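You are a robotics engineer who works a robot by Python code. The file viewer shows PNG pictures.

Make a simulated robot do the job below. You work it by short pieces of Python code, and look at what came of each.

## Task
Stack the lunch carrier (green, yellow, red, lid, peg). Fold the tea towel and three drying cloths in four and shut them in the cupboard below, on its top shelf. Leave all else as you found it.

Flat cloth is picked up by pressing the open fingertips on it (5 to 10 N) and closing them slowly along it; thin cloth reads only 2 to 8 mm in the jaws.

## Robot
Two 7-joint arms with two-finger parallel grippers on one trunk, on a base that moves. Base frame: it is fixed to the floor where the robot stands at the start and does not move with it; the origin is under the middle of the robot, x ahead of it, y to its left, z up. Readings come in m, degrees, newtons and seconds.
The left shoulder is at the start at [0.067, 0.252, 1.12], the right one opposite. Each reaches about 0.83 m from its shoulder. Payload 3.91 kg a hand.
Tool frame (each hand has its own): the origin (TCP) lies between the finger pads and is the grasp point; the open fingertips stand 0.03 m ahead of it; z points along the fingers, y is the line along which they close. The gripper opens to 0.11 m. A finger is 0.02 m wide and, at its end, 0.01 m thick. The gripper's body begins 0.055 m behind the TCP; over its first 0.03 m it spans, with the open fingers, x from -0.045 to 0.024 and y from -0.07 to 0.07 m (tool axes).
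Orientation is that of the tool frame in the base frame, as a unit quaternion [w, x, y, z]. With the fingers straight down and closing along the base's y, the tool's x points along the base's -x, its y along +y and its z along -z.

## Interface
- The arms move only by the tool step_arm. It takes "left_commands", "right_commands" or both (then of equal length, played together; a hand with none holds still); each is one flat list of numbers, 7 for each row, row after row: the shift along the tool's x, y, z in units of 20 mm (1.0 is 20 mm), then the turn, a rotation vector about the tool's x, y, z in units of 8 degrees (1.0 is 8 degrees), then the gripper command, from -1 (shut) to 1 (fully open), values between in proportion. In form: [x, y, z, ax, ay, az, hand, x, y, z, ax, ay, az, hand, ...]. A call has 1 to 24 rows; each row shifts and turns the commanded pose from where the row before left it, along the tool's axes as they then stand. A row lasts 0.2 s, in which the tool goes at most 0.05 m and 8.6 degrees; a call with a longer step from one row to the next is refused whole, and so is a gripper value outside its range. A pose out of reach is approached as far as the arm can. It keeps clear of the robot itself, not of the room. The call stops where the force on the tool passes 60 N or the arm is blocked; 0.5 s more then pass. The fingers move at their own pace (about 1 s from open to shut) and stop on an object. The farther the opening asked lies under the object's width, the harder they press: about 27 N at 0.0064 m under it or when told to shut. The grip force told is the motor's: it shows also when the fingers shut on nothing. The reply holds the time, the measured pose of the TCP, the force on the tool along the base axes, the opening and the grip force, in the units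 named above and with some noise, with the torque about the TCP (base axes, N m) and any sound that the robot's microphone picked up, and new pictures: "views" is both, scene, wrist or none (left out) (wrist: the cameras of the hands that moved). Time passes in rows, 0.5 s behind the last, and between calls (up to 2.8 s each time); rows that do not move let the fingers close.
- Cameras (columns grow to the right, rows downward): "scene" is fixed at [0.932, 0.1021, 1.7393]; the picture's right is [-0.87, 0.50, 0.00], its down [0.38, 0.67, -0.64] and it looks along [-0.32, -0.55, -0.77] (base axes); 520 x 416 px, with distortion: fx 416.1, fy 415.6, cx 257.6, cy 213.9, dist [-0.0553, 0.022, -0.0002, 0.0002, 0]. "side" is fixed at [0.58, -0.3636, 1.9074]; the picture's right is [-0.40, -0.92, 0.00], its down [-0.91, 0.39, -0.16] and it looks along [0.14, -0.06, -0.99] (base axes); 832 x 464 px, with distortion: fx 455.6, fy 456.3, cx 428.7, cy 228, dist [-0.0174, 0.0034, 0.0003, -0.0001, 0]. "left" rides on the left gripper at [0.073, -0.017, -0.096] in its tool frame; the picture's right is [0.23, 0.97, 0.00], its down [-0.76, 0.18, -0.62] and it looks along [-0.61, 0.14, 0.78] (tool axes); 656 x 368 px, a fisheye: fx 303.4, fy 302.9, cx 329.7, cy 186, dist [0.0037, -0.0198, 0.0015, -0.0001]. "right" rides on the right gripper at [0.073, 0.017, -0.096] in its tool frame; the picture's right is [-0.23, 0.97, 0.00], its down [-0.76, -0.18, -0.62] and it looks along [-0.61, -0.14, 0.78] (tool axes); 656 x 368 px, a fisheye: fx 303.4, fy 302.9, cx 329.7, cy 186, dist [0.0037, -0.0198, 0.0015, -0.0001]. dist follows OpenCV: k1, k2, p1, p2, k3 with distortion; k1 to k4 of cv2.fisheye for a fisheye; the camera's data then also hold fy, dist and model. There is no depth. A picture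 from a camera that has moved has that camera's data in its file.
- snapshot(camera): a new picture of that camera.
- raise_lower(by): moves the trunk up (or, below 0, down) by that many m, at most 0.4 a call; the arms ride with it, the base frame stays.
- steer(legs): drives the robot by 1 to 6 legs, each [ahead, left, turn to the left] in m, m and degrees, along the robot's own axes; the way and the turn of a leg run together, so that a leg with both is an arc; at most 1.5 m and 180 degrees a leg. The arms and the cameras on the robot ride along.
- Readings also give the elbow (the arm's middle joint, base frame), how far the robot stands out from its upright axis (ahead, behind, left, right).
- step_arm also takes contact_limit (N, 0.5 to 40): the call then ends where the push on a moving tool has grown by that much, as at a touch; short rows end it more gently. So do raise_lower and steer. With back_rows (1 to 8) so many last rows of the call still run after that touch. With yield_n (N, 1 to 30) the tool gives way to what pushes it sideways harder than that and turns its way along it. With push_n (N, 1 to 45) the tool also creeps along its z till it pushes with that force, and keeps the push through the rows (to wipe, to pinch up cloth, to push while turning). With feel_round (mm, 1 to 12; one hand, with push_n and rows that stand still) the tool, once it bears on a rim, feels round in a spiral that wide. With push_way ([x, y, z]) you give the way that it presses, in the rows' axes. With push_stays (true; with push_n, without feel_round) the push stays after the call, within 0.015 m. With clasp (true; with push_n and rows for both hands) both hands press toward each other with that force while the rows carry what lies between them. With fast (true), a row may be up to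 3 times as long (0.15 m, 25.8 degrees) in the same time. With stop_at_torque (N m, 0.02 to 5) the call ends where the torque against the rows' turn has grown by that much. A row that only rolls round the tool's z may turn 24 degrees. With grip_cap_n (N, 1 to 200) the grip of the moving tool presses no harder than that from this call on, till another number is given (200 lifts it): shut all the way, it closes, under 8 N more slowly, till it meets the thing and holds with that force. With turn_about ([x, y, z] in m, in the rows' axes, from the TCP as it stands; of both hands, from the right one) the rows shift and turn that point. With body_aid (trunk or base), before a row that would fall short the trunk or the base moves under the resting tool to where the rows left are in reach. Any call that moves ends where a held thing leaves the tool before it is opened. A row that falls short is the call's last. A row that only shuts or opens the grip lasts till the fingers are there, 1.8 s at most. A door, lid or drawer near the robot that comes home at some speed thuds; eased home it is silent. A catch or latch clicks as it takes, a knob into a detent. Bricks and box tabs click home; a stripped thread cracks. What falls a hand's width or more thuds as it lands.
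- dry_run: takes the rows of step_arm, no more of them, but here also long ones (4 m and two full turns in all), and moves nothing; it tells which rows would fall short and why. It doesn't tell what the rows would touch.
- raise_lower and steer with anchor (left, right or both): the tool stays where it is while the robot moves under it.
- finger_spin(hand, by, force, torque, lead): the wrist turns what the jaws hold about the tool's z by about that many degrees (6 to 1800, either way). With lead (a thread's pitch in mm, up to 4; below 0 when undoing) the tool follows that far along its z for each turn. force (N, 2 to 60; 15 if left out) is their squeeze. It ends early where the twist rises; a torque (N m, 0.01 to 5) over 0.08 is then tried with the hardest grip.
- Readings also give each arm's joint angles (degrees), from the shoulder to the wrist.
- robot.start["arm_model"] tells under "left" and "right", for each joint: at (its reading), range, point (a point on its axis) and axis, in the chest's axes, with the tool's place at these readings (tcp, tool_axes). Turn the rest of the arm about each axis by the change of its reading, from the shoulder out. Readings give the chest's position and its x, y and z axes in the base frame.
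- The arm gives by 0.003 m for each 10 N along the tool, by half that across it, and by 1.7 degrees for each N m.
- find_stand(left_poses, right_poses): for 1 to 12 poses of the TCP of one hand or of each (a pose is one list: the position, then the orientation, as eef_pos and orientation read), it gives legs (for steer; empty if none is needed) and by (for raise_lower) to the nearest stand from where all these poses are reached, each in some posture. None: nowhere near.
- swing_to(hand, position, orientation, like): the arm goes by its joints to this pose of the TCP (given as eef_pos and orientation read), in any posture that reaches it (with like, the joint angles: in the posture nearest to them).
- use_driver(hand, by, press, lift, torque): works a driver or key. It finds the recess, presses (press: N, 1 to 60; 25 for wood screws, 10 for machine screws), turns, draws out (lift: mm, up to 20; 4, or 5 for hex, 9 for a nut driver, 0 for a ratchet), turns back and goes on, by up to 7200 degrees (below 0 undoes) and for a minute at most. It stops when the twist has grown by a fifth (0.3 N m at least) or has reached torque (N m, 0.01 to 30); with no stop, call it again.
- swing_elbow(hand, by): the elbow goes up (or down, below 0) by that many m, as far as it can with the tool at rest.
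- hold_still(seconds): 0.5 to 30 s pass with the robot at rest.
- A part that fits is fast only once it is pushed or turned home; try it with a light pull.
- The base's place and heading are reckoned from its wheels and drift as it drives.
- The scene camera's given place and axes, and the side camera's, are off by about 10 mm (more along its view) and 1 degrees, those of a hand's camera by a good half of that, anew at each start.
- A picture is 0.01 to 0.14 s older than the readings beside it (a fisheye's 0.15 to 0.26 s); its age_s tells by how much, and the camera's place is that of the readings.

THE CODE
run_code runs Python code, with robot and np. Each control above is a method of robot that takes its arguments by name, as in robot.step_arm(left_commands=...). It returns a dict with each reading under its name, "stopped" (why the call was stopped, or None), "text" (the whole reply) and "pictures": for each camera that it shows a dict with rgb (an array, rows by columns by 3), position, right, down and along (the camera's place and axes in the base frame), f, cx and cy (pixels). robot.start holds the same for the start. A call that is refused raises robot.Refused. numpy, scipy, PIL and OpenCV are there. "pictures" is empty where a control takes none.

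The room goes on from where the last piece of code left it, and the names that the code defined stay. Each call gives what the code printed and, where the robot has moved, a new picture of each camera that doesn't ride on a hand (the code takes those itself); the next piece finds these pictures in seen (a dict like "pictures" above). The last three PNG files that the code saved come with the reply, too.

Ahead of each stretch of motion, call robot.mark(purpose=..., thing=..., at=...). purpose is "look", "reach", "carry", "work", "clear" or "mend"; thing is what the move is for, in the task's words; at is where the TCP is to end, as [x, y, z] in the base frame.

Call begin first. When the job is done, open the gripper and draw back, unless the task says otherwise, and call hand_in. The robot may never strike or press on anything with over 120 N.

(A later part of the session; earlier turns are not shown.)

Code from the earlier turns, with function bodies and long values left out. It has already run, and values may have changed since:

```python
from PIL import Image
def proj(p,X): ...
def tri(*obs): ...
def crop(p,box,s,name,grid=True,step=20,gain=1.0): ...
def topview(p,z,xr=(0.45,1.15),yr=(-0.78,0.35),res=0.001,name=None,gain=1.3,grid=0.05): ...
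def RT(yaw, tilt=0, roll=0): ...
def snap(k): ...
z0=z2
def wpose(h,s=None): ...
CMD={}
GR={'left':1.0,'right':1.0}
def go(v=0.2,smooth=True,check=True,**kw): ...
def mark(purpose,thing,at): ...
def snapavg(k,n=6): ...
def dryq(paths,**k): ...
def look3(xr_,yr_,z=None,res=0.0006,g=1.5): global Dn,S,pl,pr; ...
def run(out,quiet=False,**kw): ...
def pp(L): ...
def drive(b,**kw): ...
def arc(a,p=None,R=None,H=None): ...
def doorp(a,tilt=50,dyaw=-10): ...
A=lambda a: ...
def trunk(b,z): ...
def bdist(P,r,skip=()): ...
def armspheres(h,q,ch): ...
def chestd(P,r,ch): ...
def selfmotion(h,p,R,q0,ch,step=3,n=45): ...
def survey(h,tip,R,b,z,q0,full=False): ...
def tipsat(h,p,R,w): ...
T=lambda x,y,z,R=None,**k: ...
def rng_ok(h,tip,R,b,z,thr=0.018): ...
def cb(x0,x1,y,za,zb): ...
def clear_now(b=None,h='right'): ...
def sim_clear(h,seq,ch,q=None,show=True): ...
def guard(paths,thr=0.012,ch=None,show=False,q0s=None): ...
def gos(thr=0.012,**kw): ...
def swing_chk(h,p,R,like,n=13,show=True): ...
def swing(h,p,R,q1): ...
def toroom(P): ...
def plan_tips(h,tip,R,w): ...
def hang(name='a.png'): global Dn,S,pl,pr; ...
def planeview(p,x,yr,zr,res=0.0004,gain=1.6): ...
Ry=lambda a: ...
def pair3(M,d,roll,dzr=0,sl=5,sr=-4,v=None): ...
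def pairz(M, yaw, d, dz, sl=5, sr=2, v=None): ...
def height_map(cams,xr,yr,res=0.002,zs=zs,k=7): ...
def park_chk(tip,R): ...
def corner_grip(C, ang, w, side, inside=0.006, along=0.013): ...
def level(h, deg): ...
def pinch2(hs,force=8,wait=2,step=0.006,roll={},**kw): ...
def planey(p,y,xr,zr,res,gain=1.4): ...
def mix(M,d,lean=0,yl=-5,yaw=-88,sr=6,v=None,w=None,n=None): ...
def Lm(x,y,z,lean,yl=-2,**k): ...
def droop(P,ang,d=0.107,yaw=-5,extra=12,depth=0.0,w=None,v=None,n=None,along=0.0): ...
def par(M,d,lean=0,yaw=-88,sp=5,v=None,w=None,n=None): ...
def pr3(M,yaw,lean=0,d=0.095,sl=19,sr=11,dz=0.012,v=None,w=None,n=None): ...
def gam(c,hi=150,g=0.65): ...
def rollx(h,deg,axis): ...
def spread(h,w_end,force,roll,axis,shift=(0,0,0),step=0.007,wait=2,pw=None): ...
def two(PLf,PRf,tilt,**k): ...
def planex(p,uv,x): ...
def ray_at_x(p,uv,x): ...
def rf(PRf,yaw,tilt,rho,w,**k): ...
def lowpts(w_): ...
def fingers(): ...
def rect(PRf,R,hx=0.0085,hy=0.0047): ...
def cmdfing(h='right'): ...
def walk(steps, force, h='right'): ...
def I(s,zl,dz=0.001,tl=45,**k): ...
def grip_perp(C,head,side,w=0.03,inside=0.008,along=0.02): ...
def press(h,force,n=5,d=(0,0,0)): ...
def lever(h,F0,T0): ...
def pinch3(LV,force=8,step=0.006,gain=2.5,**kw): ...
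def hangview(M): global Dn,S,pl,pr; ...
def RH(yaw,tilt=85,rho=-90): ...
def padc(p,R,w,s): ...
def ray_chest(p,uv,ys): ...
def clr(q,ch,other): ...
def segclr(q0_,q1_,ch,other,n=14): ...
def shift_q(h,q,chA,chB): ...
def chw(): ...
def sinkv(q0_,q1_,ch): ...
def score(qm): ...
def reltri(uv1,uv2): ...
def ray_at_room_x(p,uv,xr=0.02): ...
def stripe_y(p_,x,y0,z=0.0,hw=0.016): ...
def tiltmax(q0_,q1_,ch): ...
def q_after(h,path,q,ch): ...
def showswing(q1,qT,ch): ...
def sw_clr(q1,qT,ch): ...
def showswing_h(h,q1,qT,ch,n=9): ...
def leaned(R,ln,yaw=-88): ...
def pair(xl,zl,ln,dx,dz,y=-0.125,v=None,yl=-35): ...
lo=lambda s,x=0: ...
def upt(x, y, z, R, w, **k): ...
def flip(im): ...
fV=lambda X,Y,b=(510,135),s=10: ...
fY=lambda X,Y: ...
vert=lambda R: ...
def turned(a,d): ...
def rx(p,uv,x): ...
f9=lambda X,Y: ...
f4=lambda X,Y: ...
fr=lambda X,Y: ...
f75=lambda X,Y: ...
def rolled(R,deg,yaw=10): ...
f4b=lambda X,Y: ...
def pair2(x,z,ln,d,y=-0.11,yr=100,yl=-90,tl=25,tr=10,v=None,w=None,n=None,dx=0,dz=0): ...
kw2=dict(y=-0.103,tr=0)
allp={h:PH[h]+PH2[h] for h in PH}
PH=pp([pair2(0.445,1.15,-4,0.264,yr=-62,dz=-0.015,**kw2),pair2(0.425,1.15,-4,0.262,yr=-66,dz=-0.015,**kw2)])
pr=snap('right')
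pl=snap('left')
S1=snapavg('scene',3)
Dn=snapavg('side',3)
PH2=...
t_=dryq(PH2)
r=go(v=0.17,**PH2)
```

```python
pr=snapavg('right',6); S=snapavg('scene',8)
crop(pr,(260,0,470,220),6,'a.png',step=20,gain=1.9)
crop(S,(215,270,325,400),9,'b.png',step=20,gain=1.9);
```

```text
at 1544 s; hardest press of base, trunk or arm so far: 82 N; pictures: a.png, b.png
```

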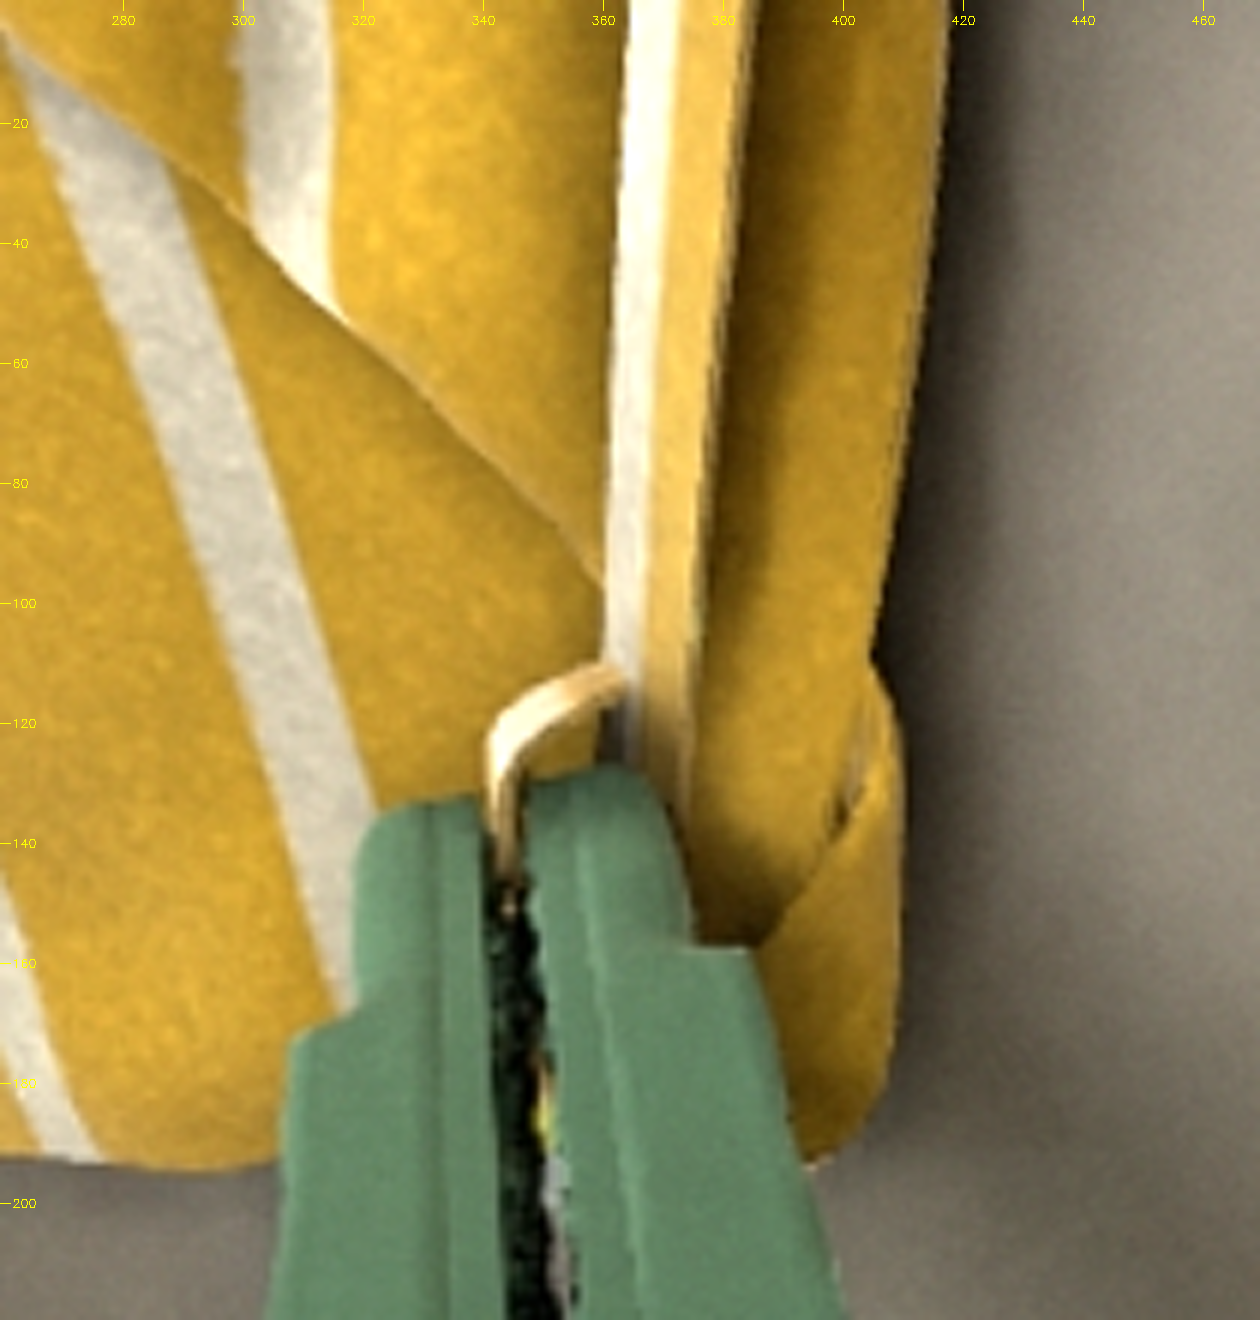

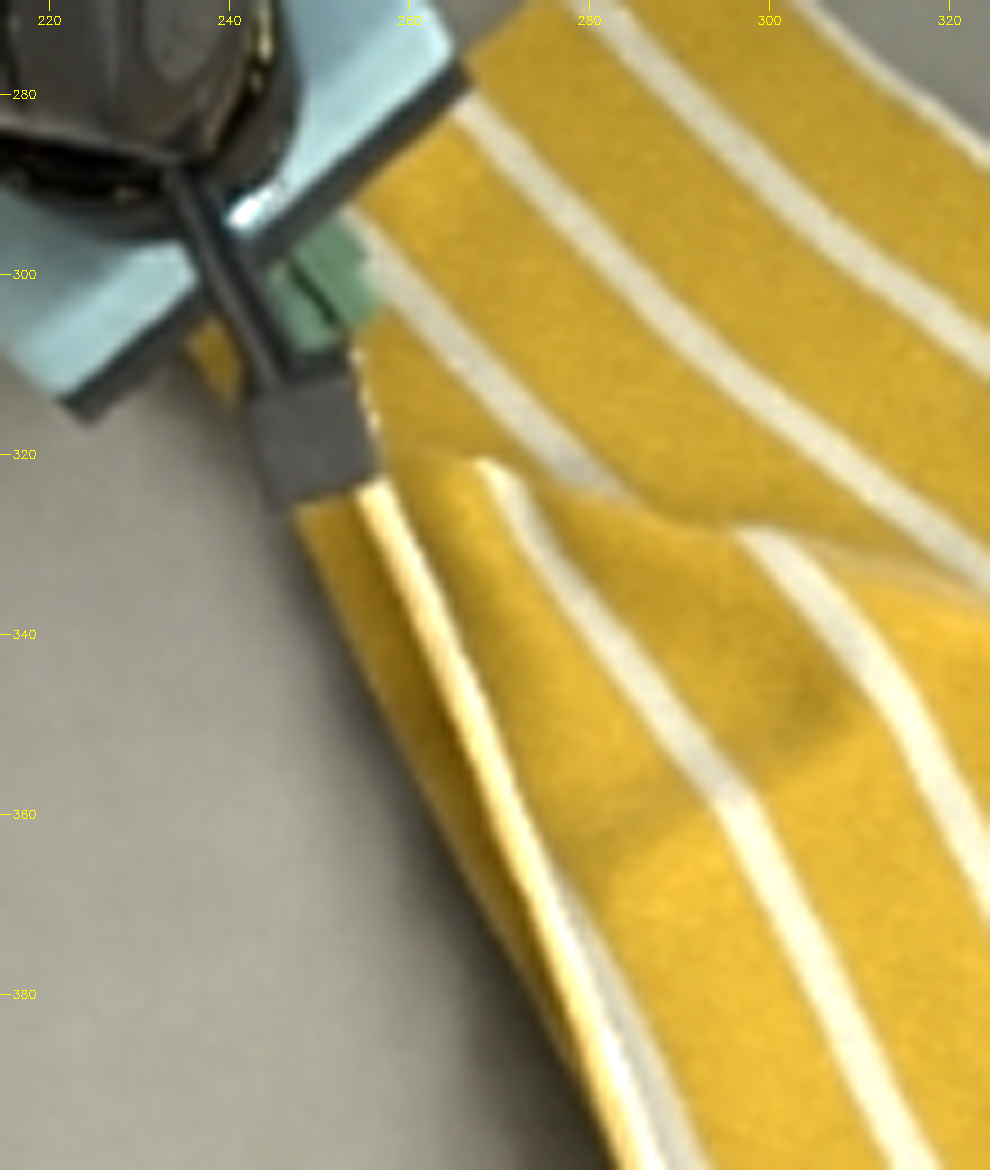

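```python
pR,RR_=wpose('right'); tipR=pR+0.03*RR_[:,2]; print(tipR)
Rv=leaned(RT(-70,0),-6,-90)
PR_=[T(tipR[0],tipR[1]+0.004,tipR[2]+0.004,RR_,w=0.03,n=4),T(tipR[0]+0.002,tipR[1]+0.004,0.965,RR_,w=0.04),T(0.735,-0.265,0.99,Rv,w=0.05)]
print(guard({'right':PR_},0.025,ch=chw()))
mark('clear','yellow drying cloth',PR_[-1]['p'])
r=go(right=PR_,v=0.12); assert not r['stopped']
pr=snapavg('right',4); S=snapavg('scene',5); pl=snapavg('left',2); Dn=snapavg('side',3)
crop(pr,(200,0,500,200),5,'a.png',step=20,gain=1.7)
Tt=[topview(p_,z0+0.002,(0.50,0.86),(-0.34,0.08),0.0006,None,gain=1.5) for p_ in (Dn,S,pl,pr)]
Image.fromarray(np.vstack([np.hstack(Tt[:2]),np.hstack(Tt[2:])])).save('b.png')
```

```text
[ 0.7325 -0.2312  0.9299]
(np.float64(0.07670507273212815), 'right0peg7')
right pos [ 0.7387 -0.2653  1.0164] z [-0.1   0.   -0.99] y [ 0.93  0.35 -0.1 ] w 0.0498 gf 0.1 F [0.3, -0.8, 0.2] T [0.1, 0.04, 0.0] q [ 127   21 -121   77  118  -76  120] elbow [0.551, -0.46, 1.2921]
  > right joints allow a turn about the tool's z of: [60.0, -290.0]
  > hardest press of base, trunk or arm so far: 82 N
  > stops so far: 2
at 1546 s; hardest press of base, trunk or arm so far: 82 N; pictures: scene, side, a.png, b.png
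```

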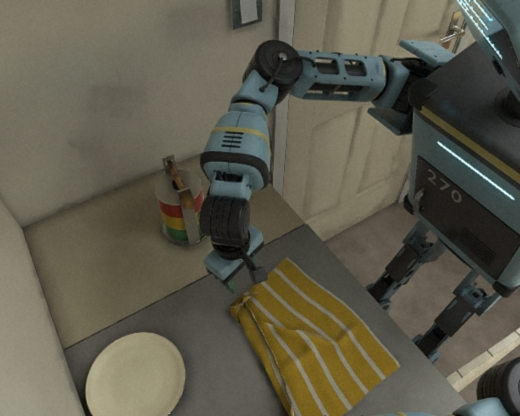

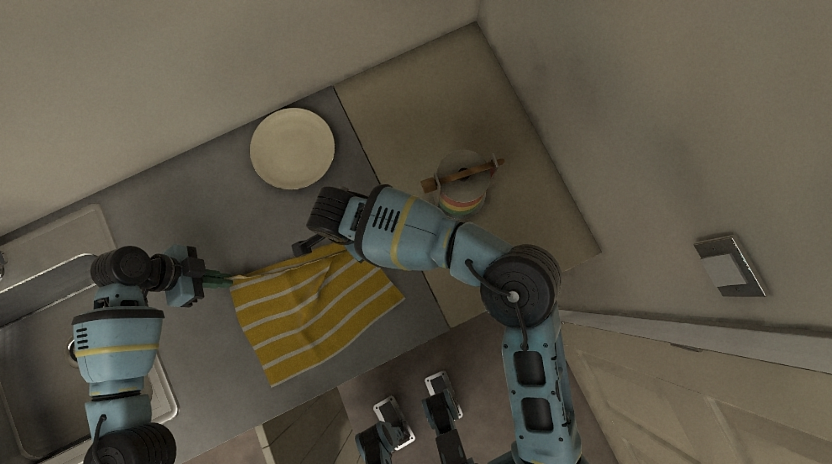

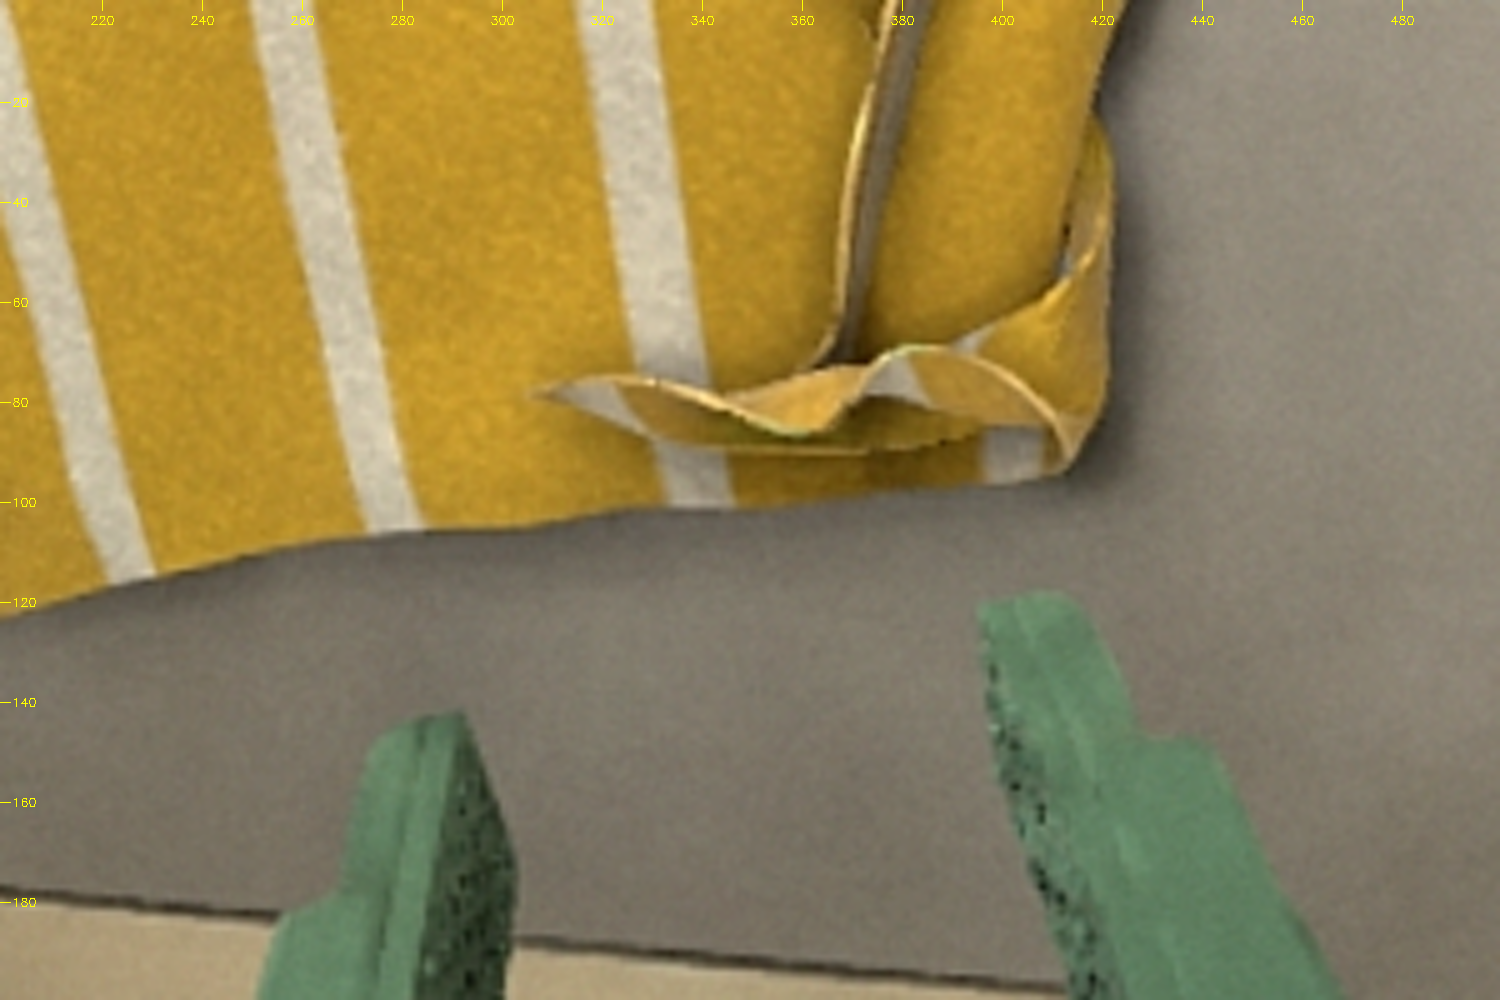

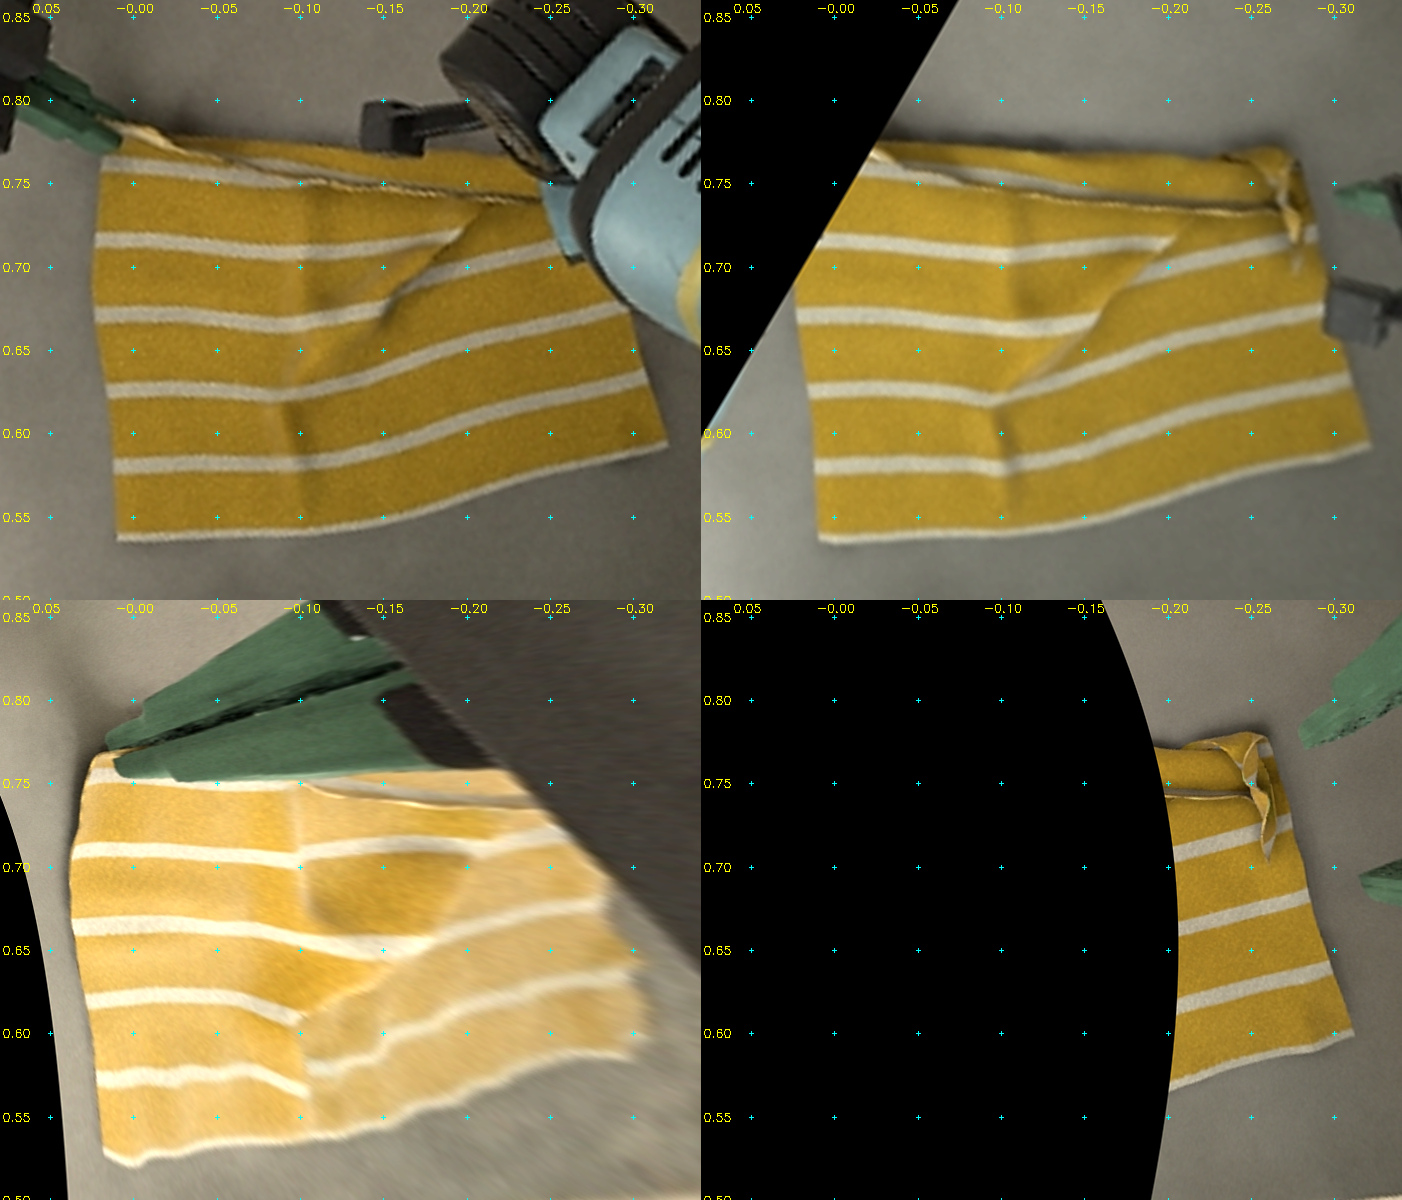

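```python
pL,RL_=wpose('left'); tipL=pL+0.03*RL_[:,2]; print(tipL)
print(tri((pr,(307,78)),(S,proj(S,[0.695,-0.278,z0+0.002]))))
RL2=leaned(RT(-90,25),-12,-90)
PL_=[T(0.792,0.022,0.924,RL2,v=0.08),T(0.795,0.024,0.926,RL2,w=0.03,n=3),T(0.79,0.035,0.965,RL2),T(0.68,-0.02,0.99,RT(-50,22),w=0.02)]
PR_=[T(0.73,-0.265,0.988,RT(-50,0)),T(0.725,-0.265,0.985,RT(-25,0)),T(0.72,-0.265,0.98,RT(10,0)),T(0.715,-0.27,0.97,RT(75,0))]
print(guard({'left':PL_,'right':PR_},0.02,ch=chw(),show=True)); t_=dryq({'left':PL_,'right':PR_}); print(t_); assert 'every row' in t_
mark('mend','yellow drying cloth',PR_[-1]['p'])
r=go(left=PL_,right=PR_,v=0.15); assert not r['stopped']
pr1=pr
pr=snapavg('right',4); S=snapavg('scene',5); pl=snapavg('left',2); Dn=snapavg('side',3)
u=proj(pr,[0.745,-0.25,0.92]); print(u)
x0=int(np.clip(u[0]-130,0,396)); y0=int(np.clip(u[1]-100,0,168))
crop(pr,(x0,y0,x0+260,y0+200),6,'a.png',step=20,gain=1.7)
Tt=[topview(p_,z0+0.002,(0.50,0.86),(-0.34,0.08),0.0006,None,gain=1.5) for p_ in (Dn,S,pl,pr)]
Image.fromarray(np.vstack([np.hstack(Tt[:2]),np.hstack(Tt[2:])])).save('b.png')
```

```text
[0.7688 0.0244 0.93  ]
(array([ 0.7179, -0.2314,  1.0027]), [0.0034, 0.0034])
   left 0 [0.798 0.035 0.951] min 0.071 counter13 [100   8 -83  22 108 -91 -79] elbow [0.53 0.14 1.16] err 0.000
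   left 1 [0.801 0.037 0.953] min 0.072 counter13 [100   4 -83  14 108 -93 -83] elbow [0.53 0.12 1.16] err 0.000
   left 2 [0.796 0.048 0.992] min 0.093 counter13 [103  13 -83  30 109 -94 -75] elbow [0.53 0.16 1.18] err 0.000
   left 3 [ 0.673 -0.011  1.018] min 0.122 counter13 [110  39 -93 107  85 -66  14] elbow [0.46 0.3  1.21] err 0.000
   right 0 [ 0.73  -0.265  1.018] min 0.091 peg14 [ 128   24 -120   85  111  -71  107] elbow [ 0.55 -0.5   1.3 ] err 0.000
   right 1 [ 0.725 -0.265  1.015] min 0.081 peg14 [ 127   25 -118   87  108  -72   84] elbow [ 0.55 -0.5   1.29] err 0.000
   right 2 [ 0.72  -0.265  1.01 ] min 0.079 peg14 [ 125   27 -115   88  106  -73   50] elbow [ 0.55 -0.51  1.28] err 0.000
   right 3 [ 0.715 -0.27   1.   ] min 0.077 peg12 [ 121   29 -111   90  101  -76  -13] elbow [ 0.55 -0.52  1.26] err 0.000
(np.float64(0.07100330375652666), 'left0counter13')
every row is in reach
left pos [ 0.6734 -0.0112  1.0177] z [ 0.25 -0.29 -0.93] y [0.76 0.64 0.  ] w 0.0209 gf 0.1 F [0.7, -0.8, 0.4] T [0.11, 0.11, 0.03] q [108  39 -93 107  84 -66  14] elbow [0.4559, 0.322, 1.2049]
right pos [ 0.7153 -0.2709  0.9962] z [ 0.  0. -1.] y [-0.97  0.26  0.  ] w 0.0498 gf 0.1 F [0.0, -1.0, -0.2] T [0.12, 0.01, 0.02] q [ 121   29 -111   90  101  -75  -13] elbow [0.546, -0.5, 1.26]
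  > left joints allow a turn about the tool's z of: [180.0, -160.0]
  > right joints allow a turn about the tool's z of: [200.0, -160.0]
  > hardest press of base, trunk or arm so far: 82 N
  > stops so far: 2
[315.2873 152.5043]
at 1551 s; hardest press of base, trunk or arm so far: 82 N; pictures: scene, side, a.png, b.png
```

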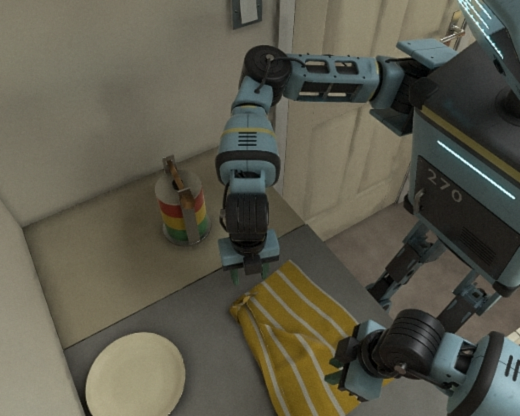

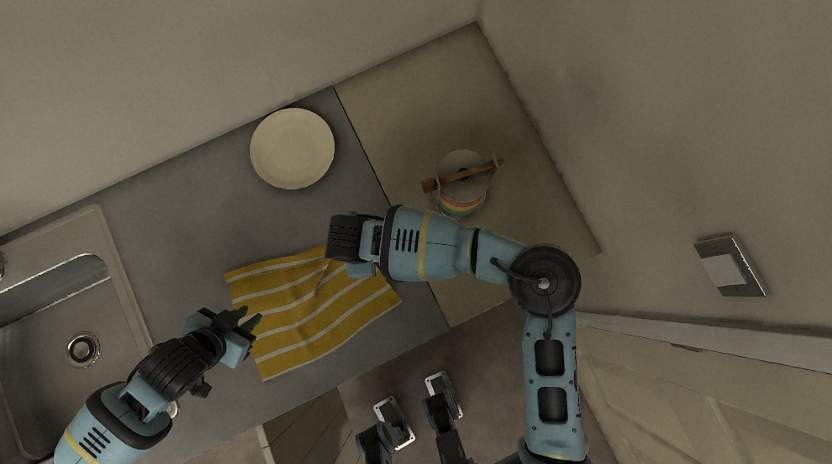

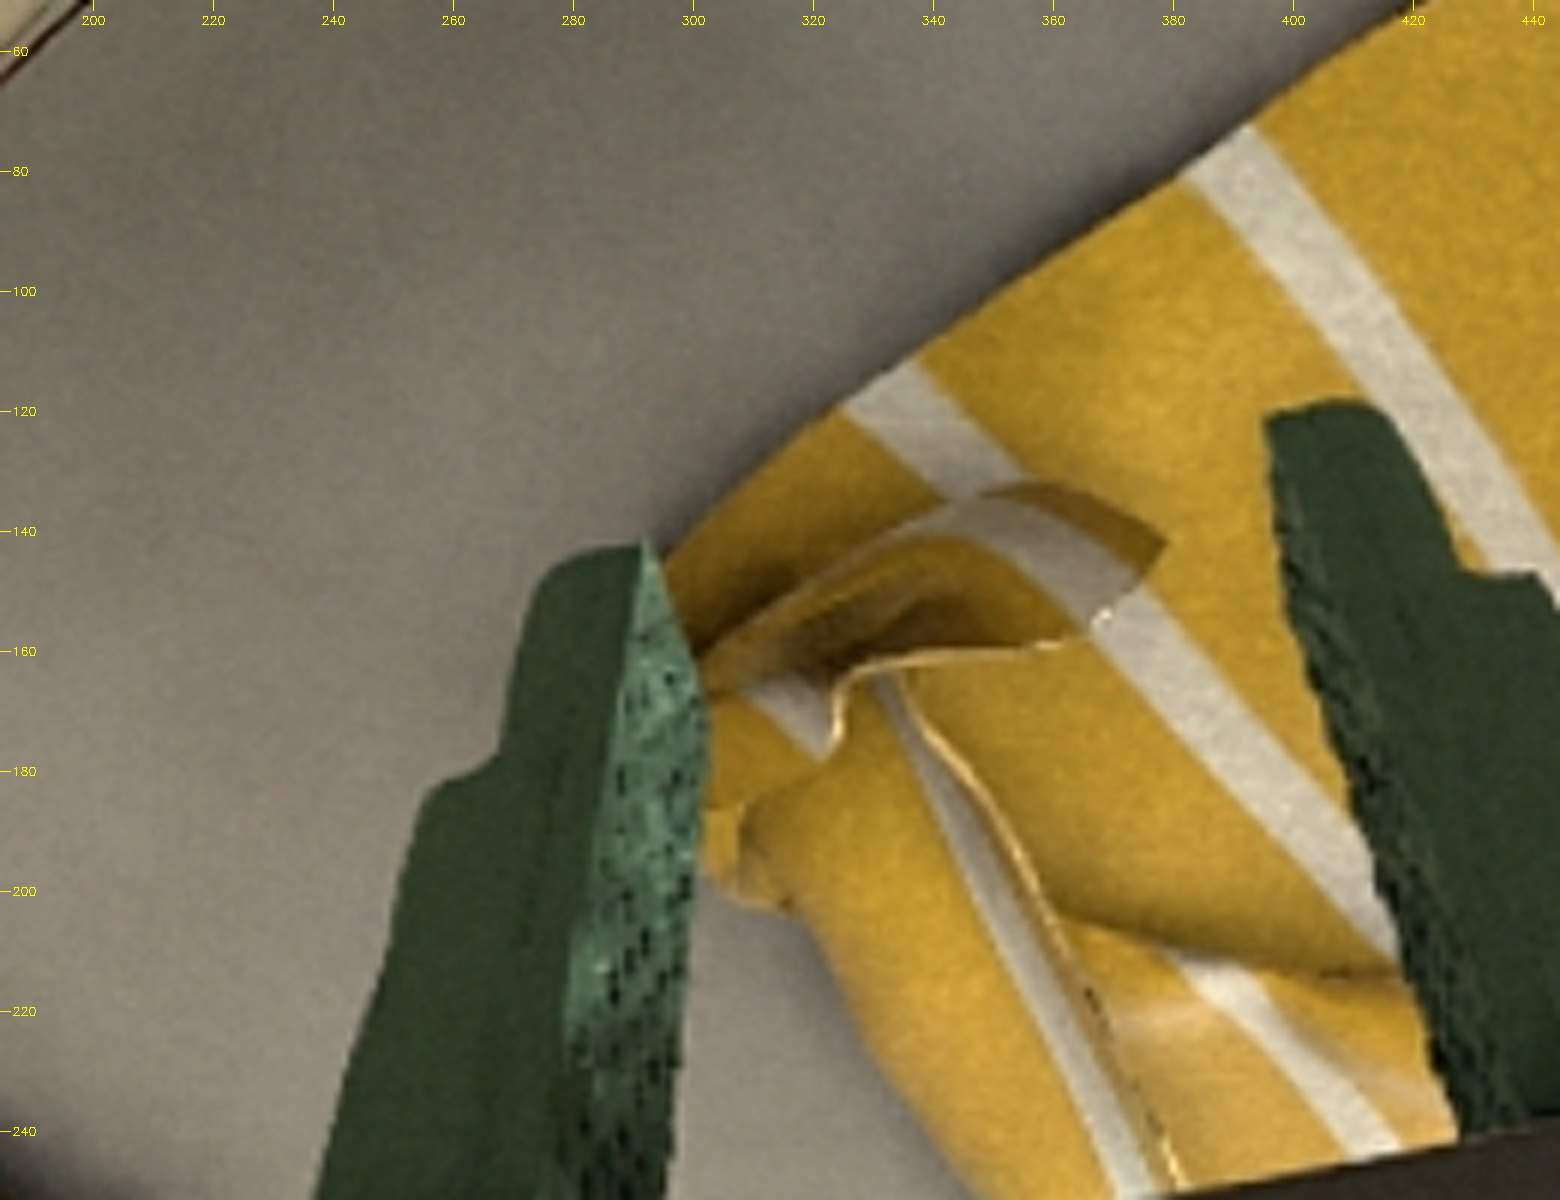

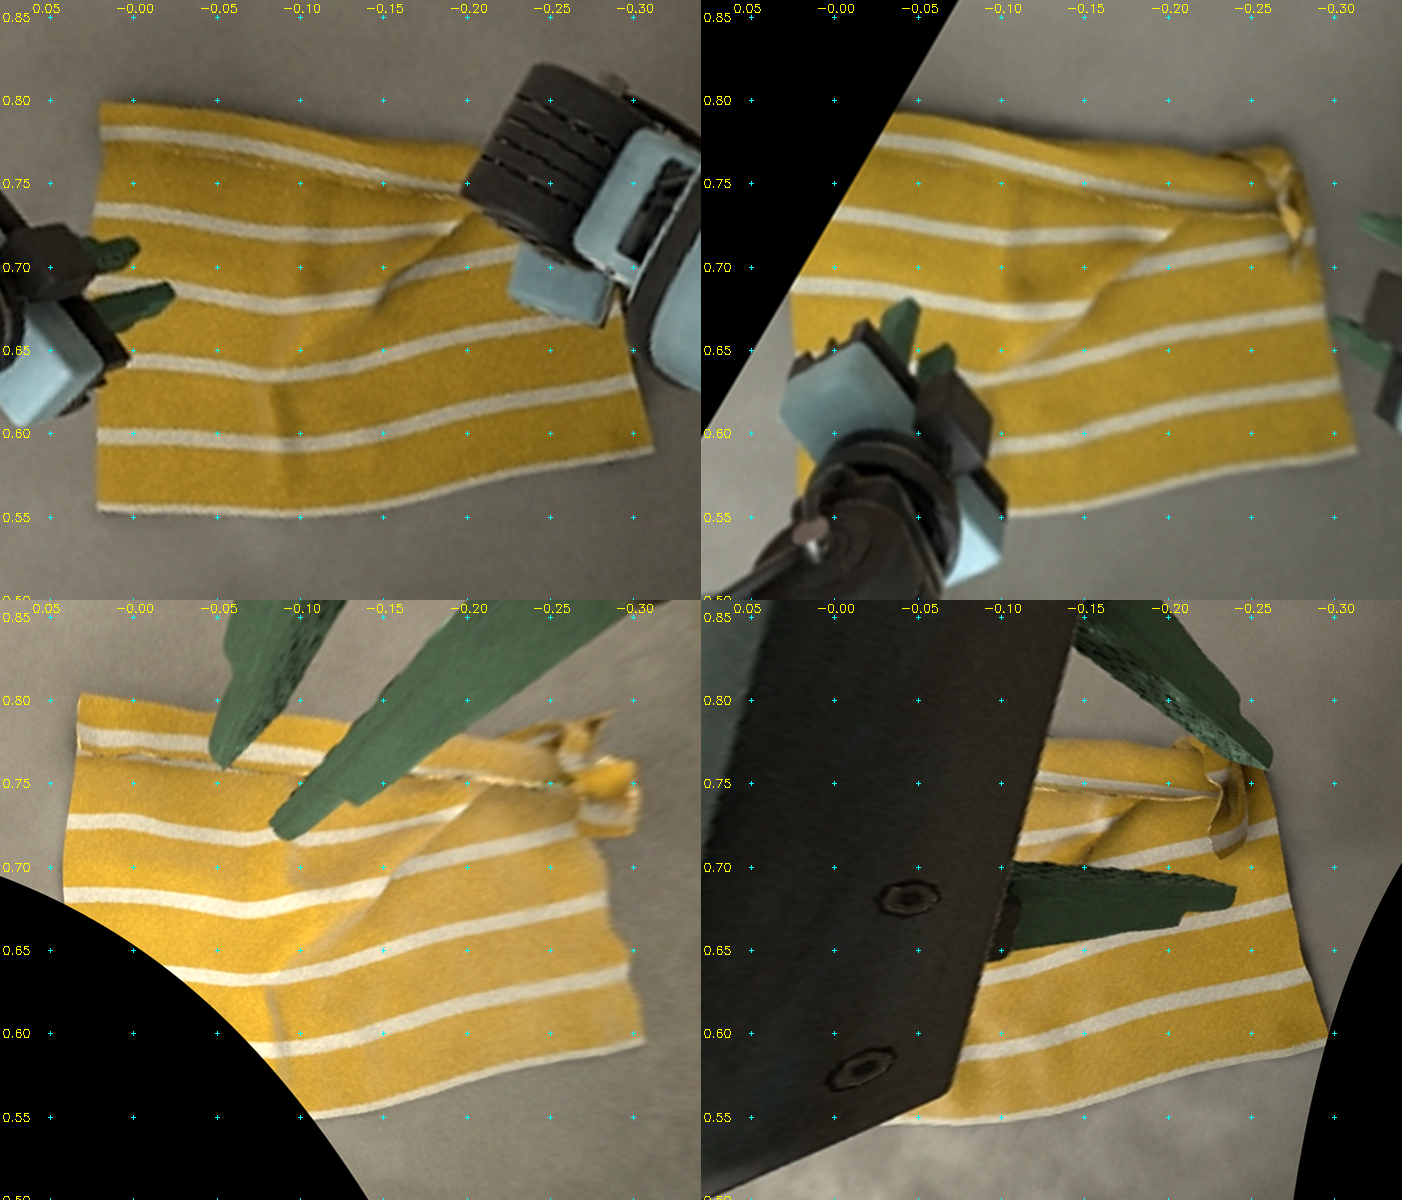

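```python
uL=proj(pl,[0.72,-0.30,z0+0.002]); print(uL)
crop(pl,(int(uL[0])-50,int(uL[1])-50,int(uL[0])+70,int(uL[1])+40),10,'a.png',step=10,gain=1.2)
print('tip',tri((pr1,(307,78)),(pr,(379,142))),'hem',tri((pr1,(325,75)),(pr,(366,157))),tri((pr1,(378,72)),(pr,(323,176))))
Rpin=RT(-15,30); Rg=RT(175,0)
PLp=[T(0.63,-0.16,0.975,RT(-30,27),w=0.014),T(0.61,-0.272,0.945,Rpin),T(0.612,-0.275,0.919,Rpin,v=0.08)]
PRg=[T(0.72,-0.26,0.975,RT(125,0),w=0.04),T(0.722,-0.251,0.965,Rg),T(0.722,-0.251,0.96,Rg)]
PRu=[T(0.722,-0.251,0.922,Rg),T(0.745,-0.25,0.97,RT(140,0)),T(0.785,-0.252,0.99,RT(85,4)),T(0.825,-0.258,0.965,RT(30,8)),T(0.84,-0.268,0.93,RT(-5,12))]
allp={'left':PLp+[PLp[-1]]*len(PRu),'right':PRg+PRu}
print(guard(allp,None,ch=chw(),show=True)); print(dryq(allp))
```

```text
[189.3407 180.8002]
tip (array([ 0.7041, -0.2496,  0.9394]), [0.0028, 0.0028]) hem (array([ 0.715 , -0.2452,  0.9422]), [0.0028, 0.0028]) (array([ 0.7466, -0.2403,  0.9352]), [0.0021, 0.0021])
   left 0 [ 0.618 -0.153  1.002] min 0.122 counter12 [107  18 -95 113  62 -73  65] elbow [0.52 0.2  1.2 ] err 0.000
   left 1 [ 0.596 -0.268  0.971] min 0.085 counter12 [103  -5 -97  99  53 -83  89] elbow [0.53 0.06 1.17] err 0.000
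   left 2 [ 0.598 -0.271  0.945] min 0.059 counter12 [ 101   -6 -100   97   51  -81   89] elbow [0.53 0.06 1.16] err 0.000
   left 3 [ 0.598 -0.271  0.945] min 0.059 counter12 [ 101   -6 -100   97   51  -81   89] elbow [0.53 0.06 1.16] err 0.000
   left 4 [ 0.598 -0.271  0.945] min 0.059 counter12 [ 101   -6 -100   97   51  -81   89] elbow [0.53 0.06 1.16] err 0.000
   left 5 [ 0.598 -0.271  0.945] min 0.059 counter12 [ 101   -6 -100   97   51  -81   89] elbow [0.53 0.06 1.16] err 0.000
   left 6 [ 0.598 -0.271  0.945] min 0.059 counter12 [ 101   -6 -100   97   51  -81   89] elbow [0.53 0.06 1.16] err 0.000
   left 7 [ 0.598 -0.271  0.945] min 0.059 counter12 [ 101   -6 -100   97   51  -81   89] elbow [0.53 0.06 1.16] err 0.000
   right 0 [ 0.72  -0.26   1.005] min 0.054 peg12 [ 119   28 -107   88  100  -78  -63] elbow [ 0.55 -0.51  1.25] err 0.000
   right 1 [ 0.722 -0.251  0.995] min 0.071 peg12 [ 116   26 -105   86   98  -79 -113] elbow [ 0.56 -0.51  1.24] err 0.000
   right 2 [ 0.722 -0.251  0.99 ] min 0.077 carrier7 [ 116   26 -106   86   98  -78 -112] elbow [ 0.56 -0.5   1.24] err 0.000
   right 3 [ 0.722 -0.251  0.952] min 0.059 carrier7 [ 112   26 -107   85   95  -75 -112] elbow [ 0.56 -0.5   1.22] err 0.000
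   right 4 [ 0.745 -0.25   1.   ] min 0.066 carrier7 [ 117   24 -106   79  100  -79  -82] elbow [ 0.56 -0.49  1.24] err 0.000
   right 5 [ 0.785 -0.254  1.02 ] min 0.056 peg12 [ 118   22 -106   68  105  -78  -36] elbow [ 0.56 -0.48  1.25] err 0.000
   right 6 [ 0.821 -0.26   0.995] min 0.063 peg12 [ 117   19 -111   63  103  -70   16] elbow [ 0.57 -0.47  1.24] err 0.000
   right 7 [ 0.834 -0.267  0.959] min 0.052 peg8 [ 116   17 -117   63   98  -64   54] elbow [ 0.57 -0.45  1.23] err 0.000
(np.float64(0.05150077679916319), 'right7peg8')
every row is in reach
at 1551 s; hardest press of base, trunk or arm so far: 82 N; pictures: scene, side, a.png
```

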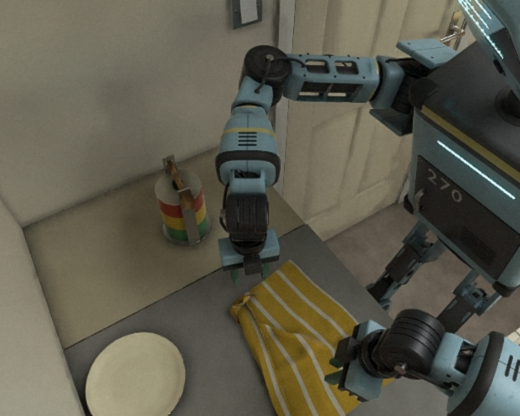

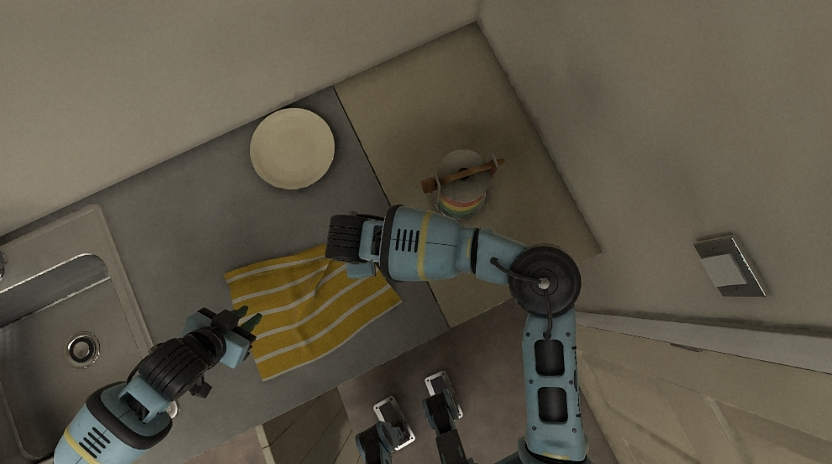

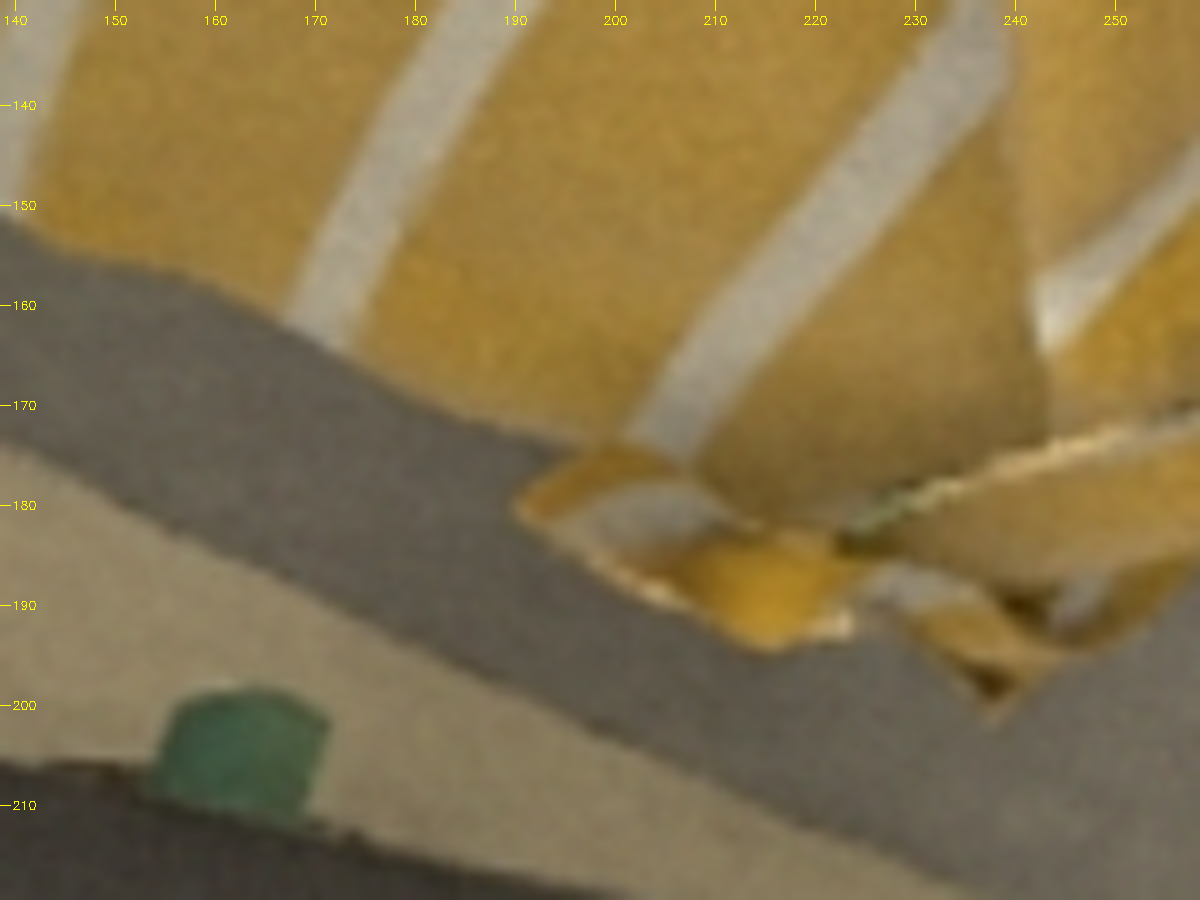

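```python
Rg=RT(178,0)
PLp=[T(0.63,-0.15,0.975,RT(-32,26),w=0.014),T(0.607,-0.265,0.945,Rpin),T(0.608,-0.272,0.919,Rpin,v=0.08)]
PRg=[T(0.717,-0.258,0.972,RT(125,0),w=0.036),T(0.715,-0.248,0.958,Rg),T(0.715,-0.247,0.923,Rg,v=0.08)]
print(guard({'left':PLp,'right':PRg},0.025,ch=chw()))
mark('mend','yellow drying cloth',PRg[-1]['p'])
r=go(left=PLp,right=PRg,v=0.18); assert not r['stopped']
r=go(right=[T(0.715,-0.247,0.923,Rg,w=0.0,n=5)],smooth=False,check=False)
r=run({'left':[(*CMD['left'],GR['left'])]*7},push_n=7,push_way=vert(Rpin),push_stays=True)
pr=snap('right'); pl=snap('left')
Image.fromarray(np.vstack([crop(pr,(150,20,550,240),3,None,step=50,gain=1.5),crop(pl,(150,50,550,270),3,None,step=50,gain=1.4)])).save('a.png')
```

```text
(np.float64(0.055747402379841264), 'right0peg12')
left pos [ 0.5939 -0.2679  0.9445] z [ 0.48 -0.13 -0.87] y [ 0.26  0.97 -0.  ] w 0.0148 gf 0.1 F [1.1, -0.3, 1.0] T [0.03, 0.19, 0.03] q [100  -5 -99  98  50 -81  89] elbow [0.523, 0.0802, 1.1511]
right pos [ 0.7153 -0.2487  0.9502] z [ 0. -0. -1.] y [-0.03 -1.   -0.  ] w 0.0358 gf 0.0 F [-0.4, -1.0, -0.4] T [0.13, -0.05, 0.02] q [ 113   26 -108   87   95  -74 -114] elbow [0.556, -0.4821, 1.2221]
  > left joints allow a turn about the tool's z of: [140.0, -120.0]
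  > right joints allow a turn about the tool's z of: [300.0, -50.0]
  > hardest press of base, trunk or arm so far: 82 N
  > stops so far: 2
right pos [ 0.7157 -0.248   0.9496] z [ 0. -0. -1.] y [-0.03 -1.   -0.  ] w 0.0021 gf 23.8 F [-0.3, -0.9, -0.2] T [0.12, -0.03, 0.01] q [ 113   26 -108   87   95  -74 -114] elbow [0.5559, -0.4819, 1.221]
  > left_mean force: [1.13, -0.22, 0.96]
  > right_mean force: [-0.27, -0.98, -0.29]
  > right joints allow a turn about the tool's z of: [300.0, -50.0]
  > hardest press of base, trunk or arm so far: 82 N
  > stops so far: 2
left pos [ 0.5941 -0.2682  0.9422] z [ 0.49 -0.13 -0.86] y [ 0.26  0.97 -0.  ] w 0.0141 gf 0.0 F [1.0, 0.3, 7.9] T [0.0, 0.15, 0.01] q [  99   -5 -100   98   49  -81   90] elbow [0.5232, 0.0801, 1.149]
  > left_mean force: [0.85, 0.06, 5.01]
  > right_mean force: [-0.27, -0.97, -0.27]
  > left joints allow a turn about the tool's z of: [140.0, -120.0]
  > hardest press of base, trunk or arm so far: 82 N
  > stops so far: 2
at 1559 s; hardest press of base, trunk or arm so far: 82 N; pictures: scene, side, a.png
```

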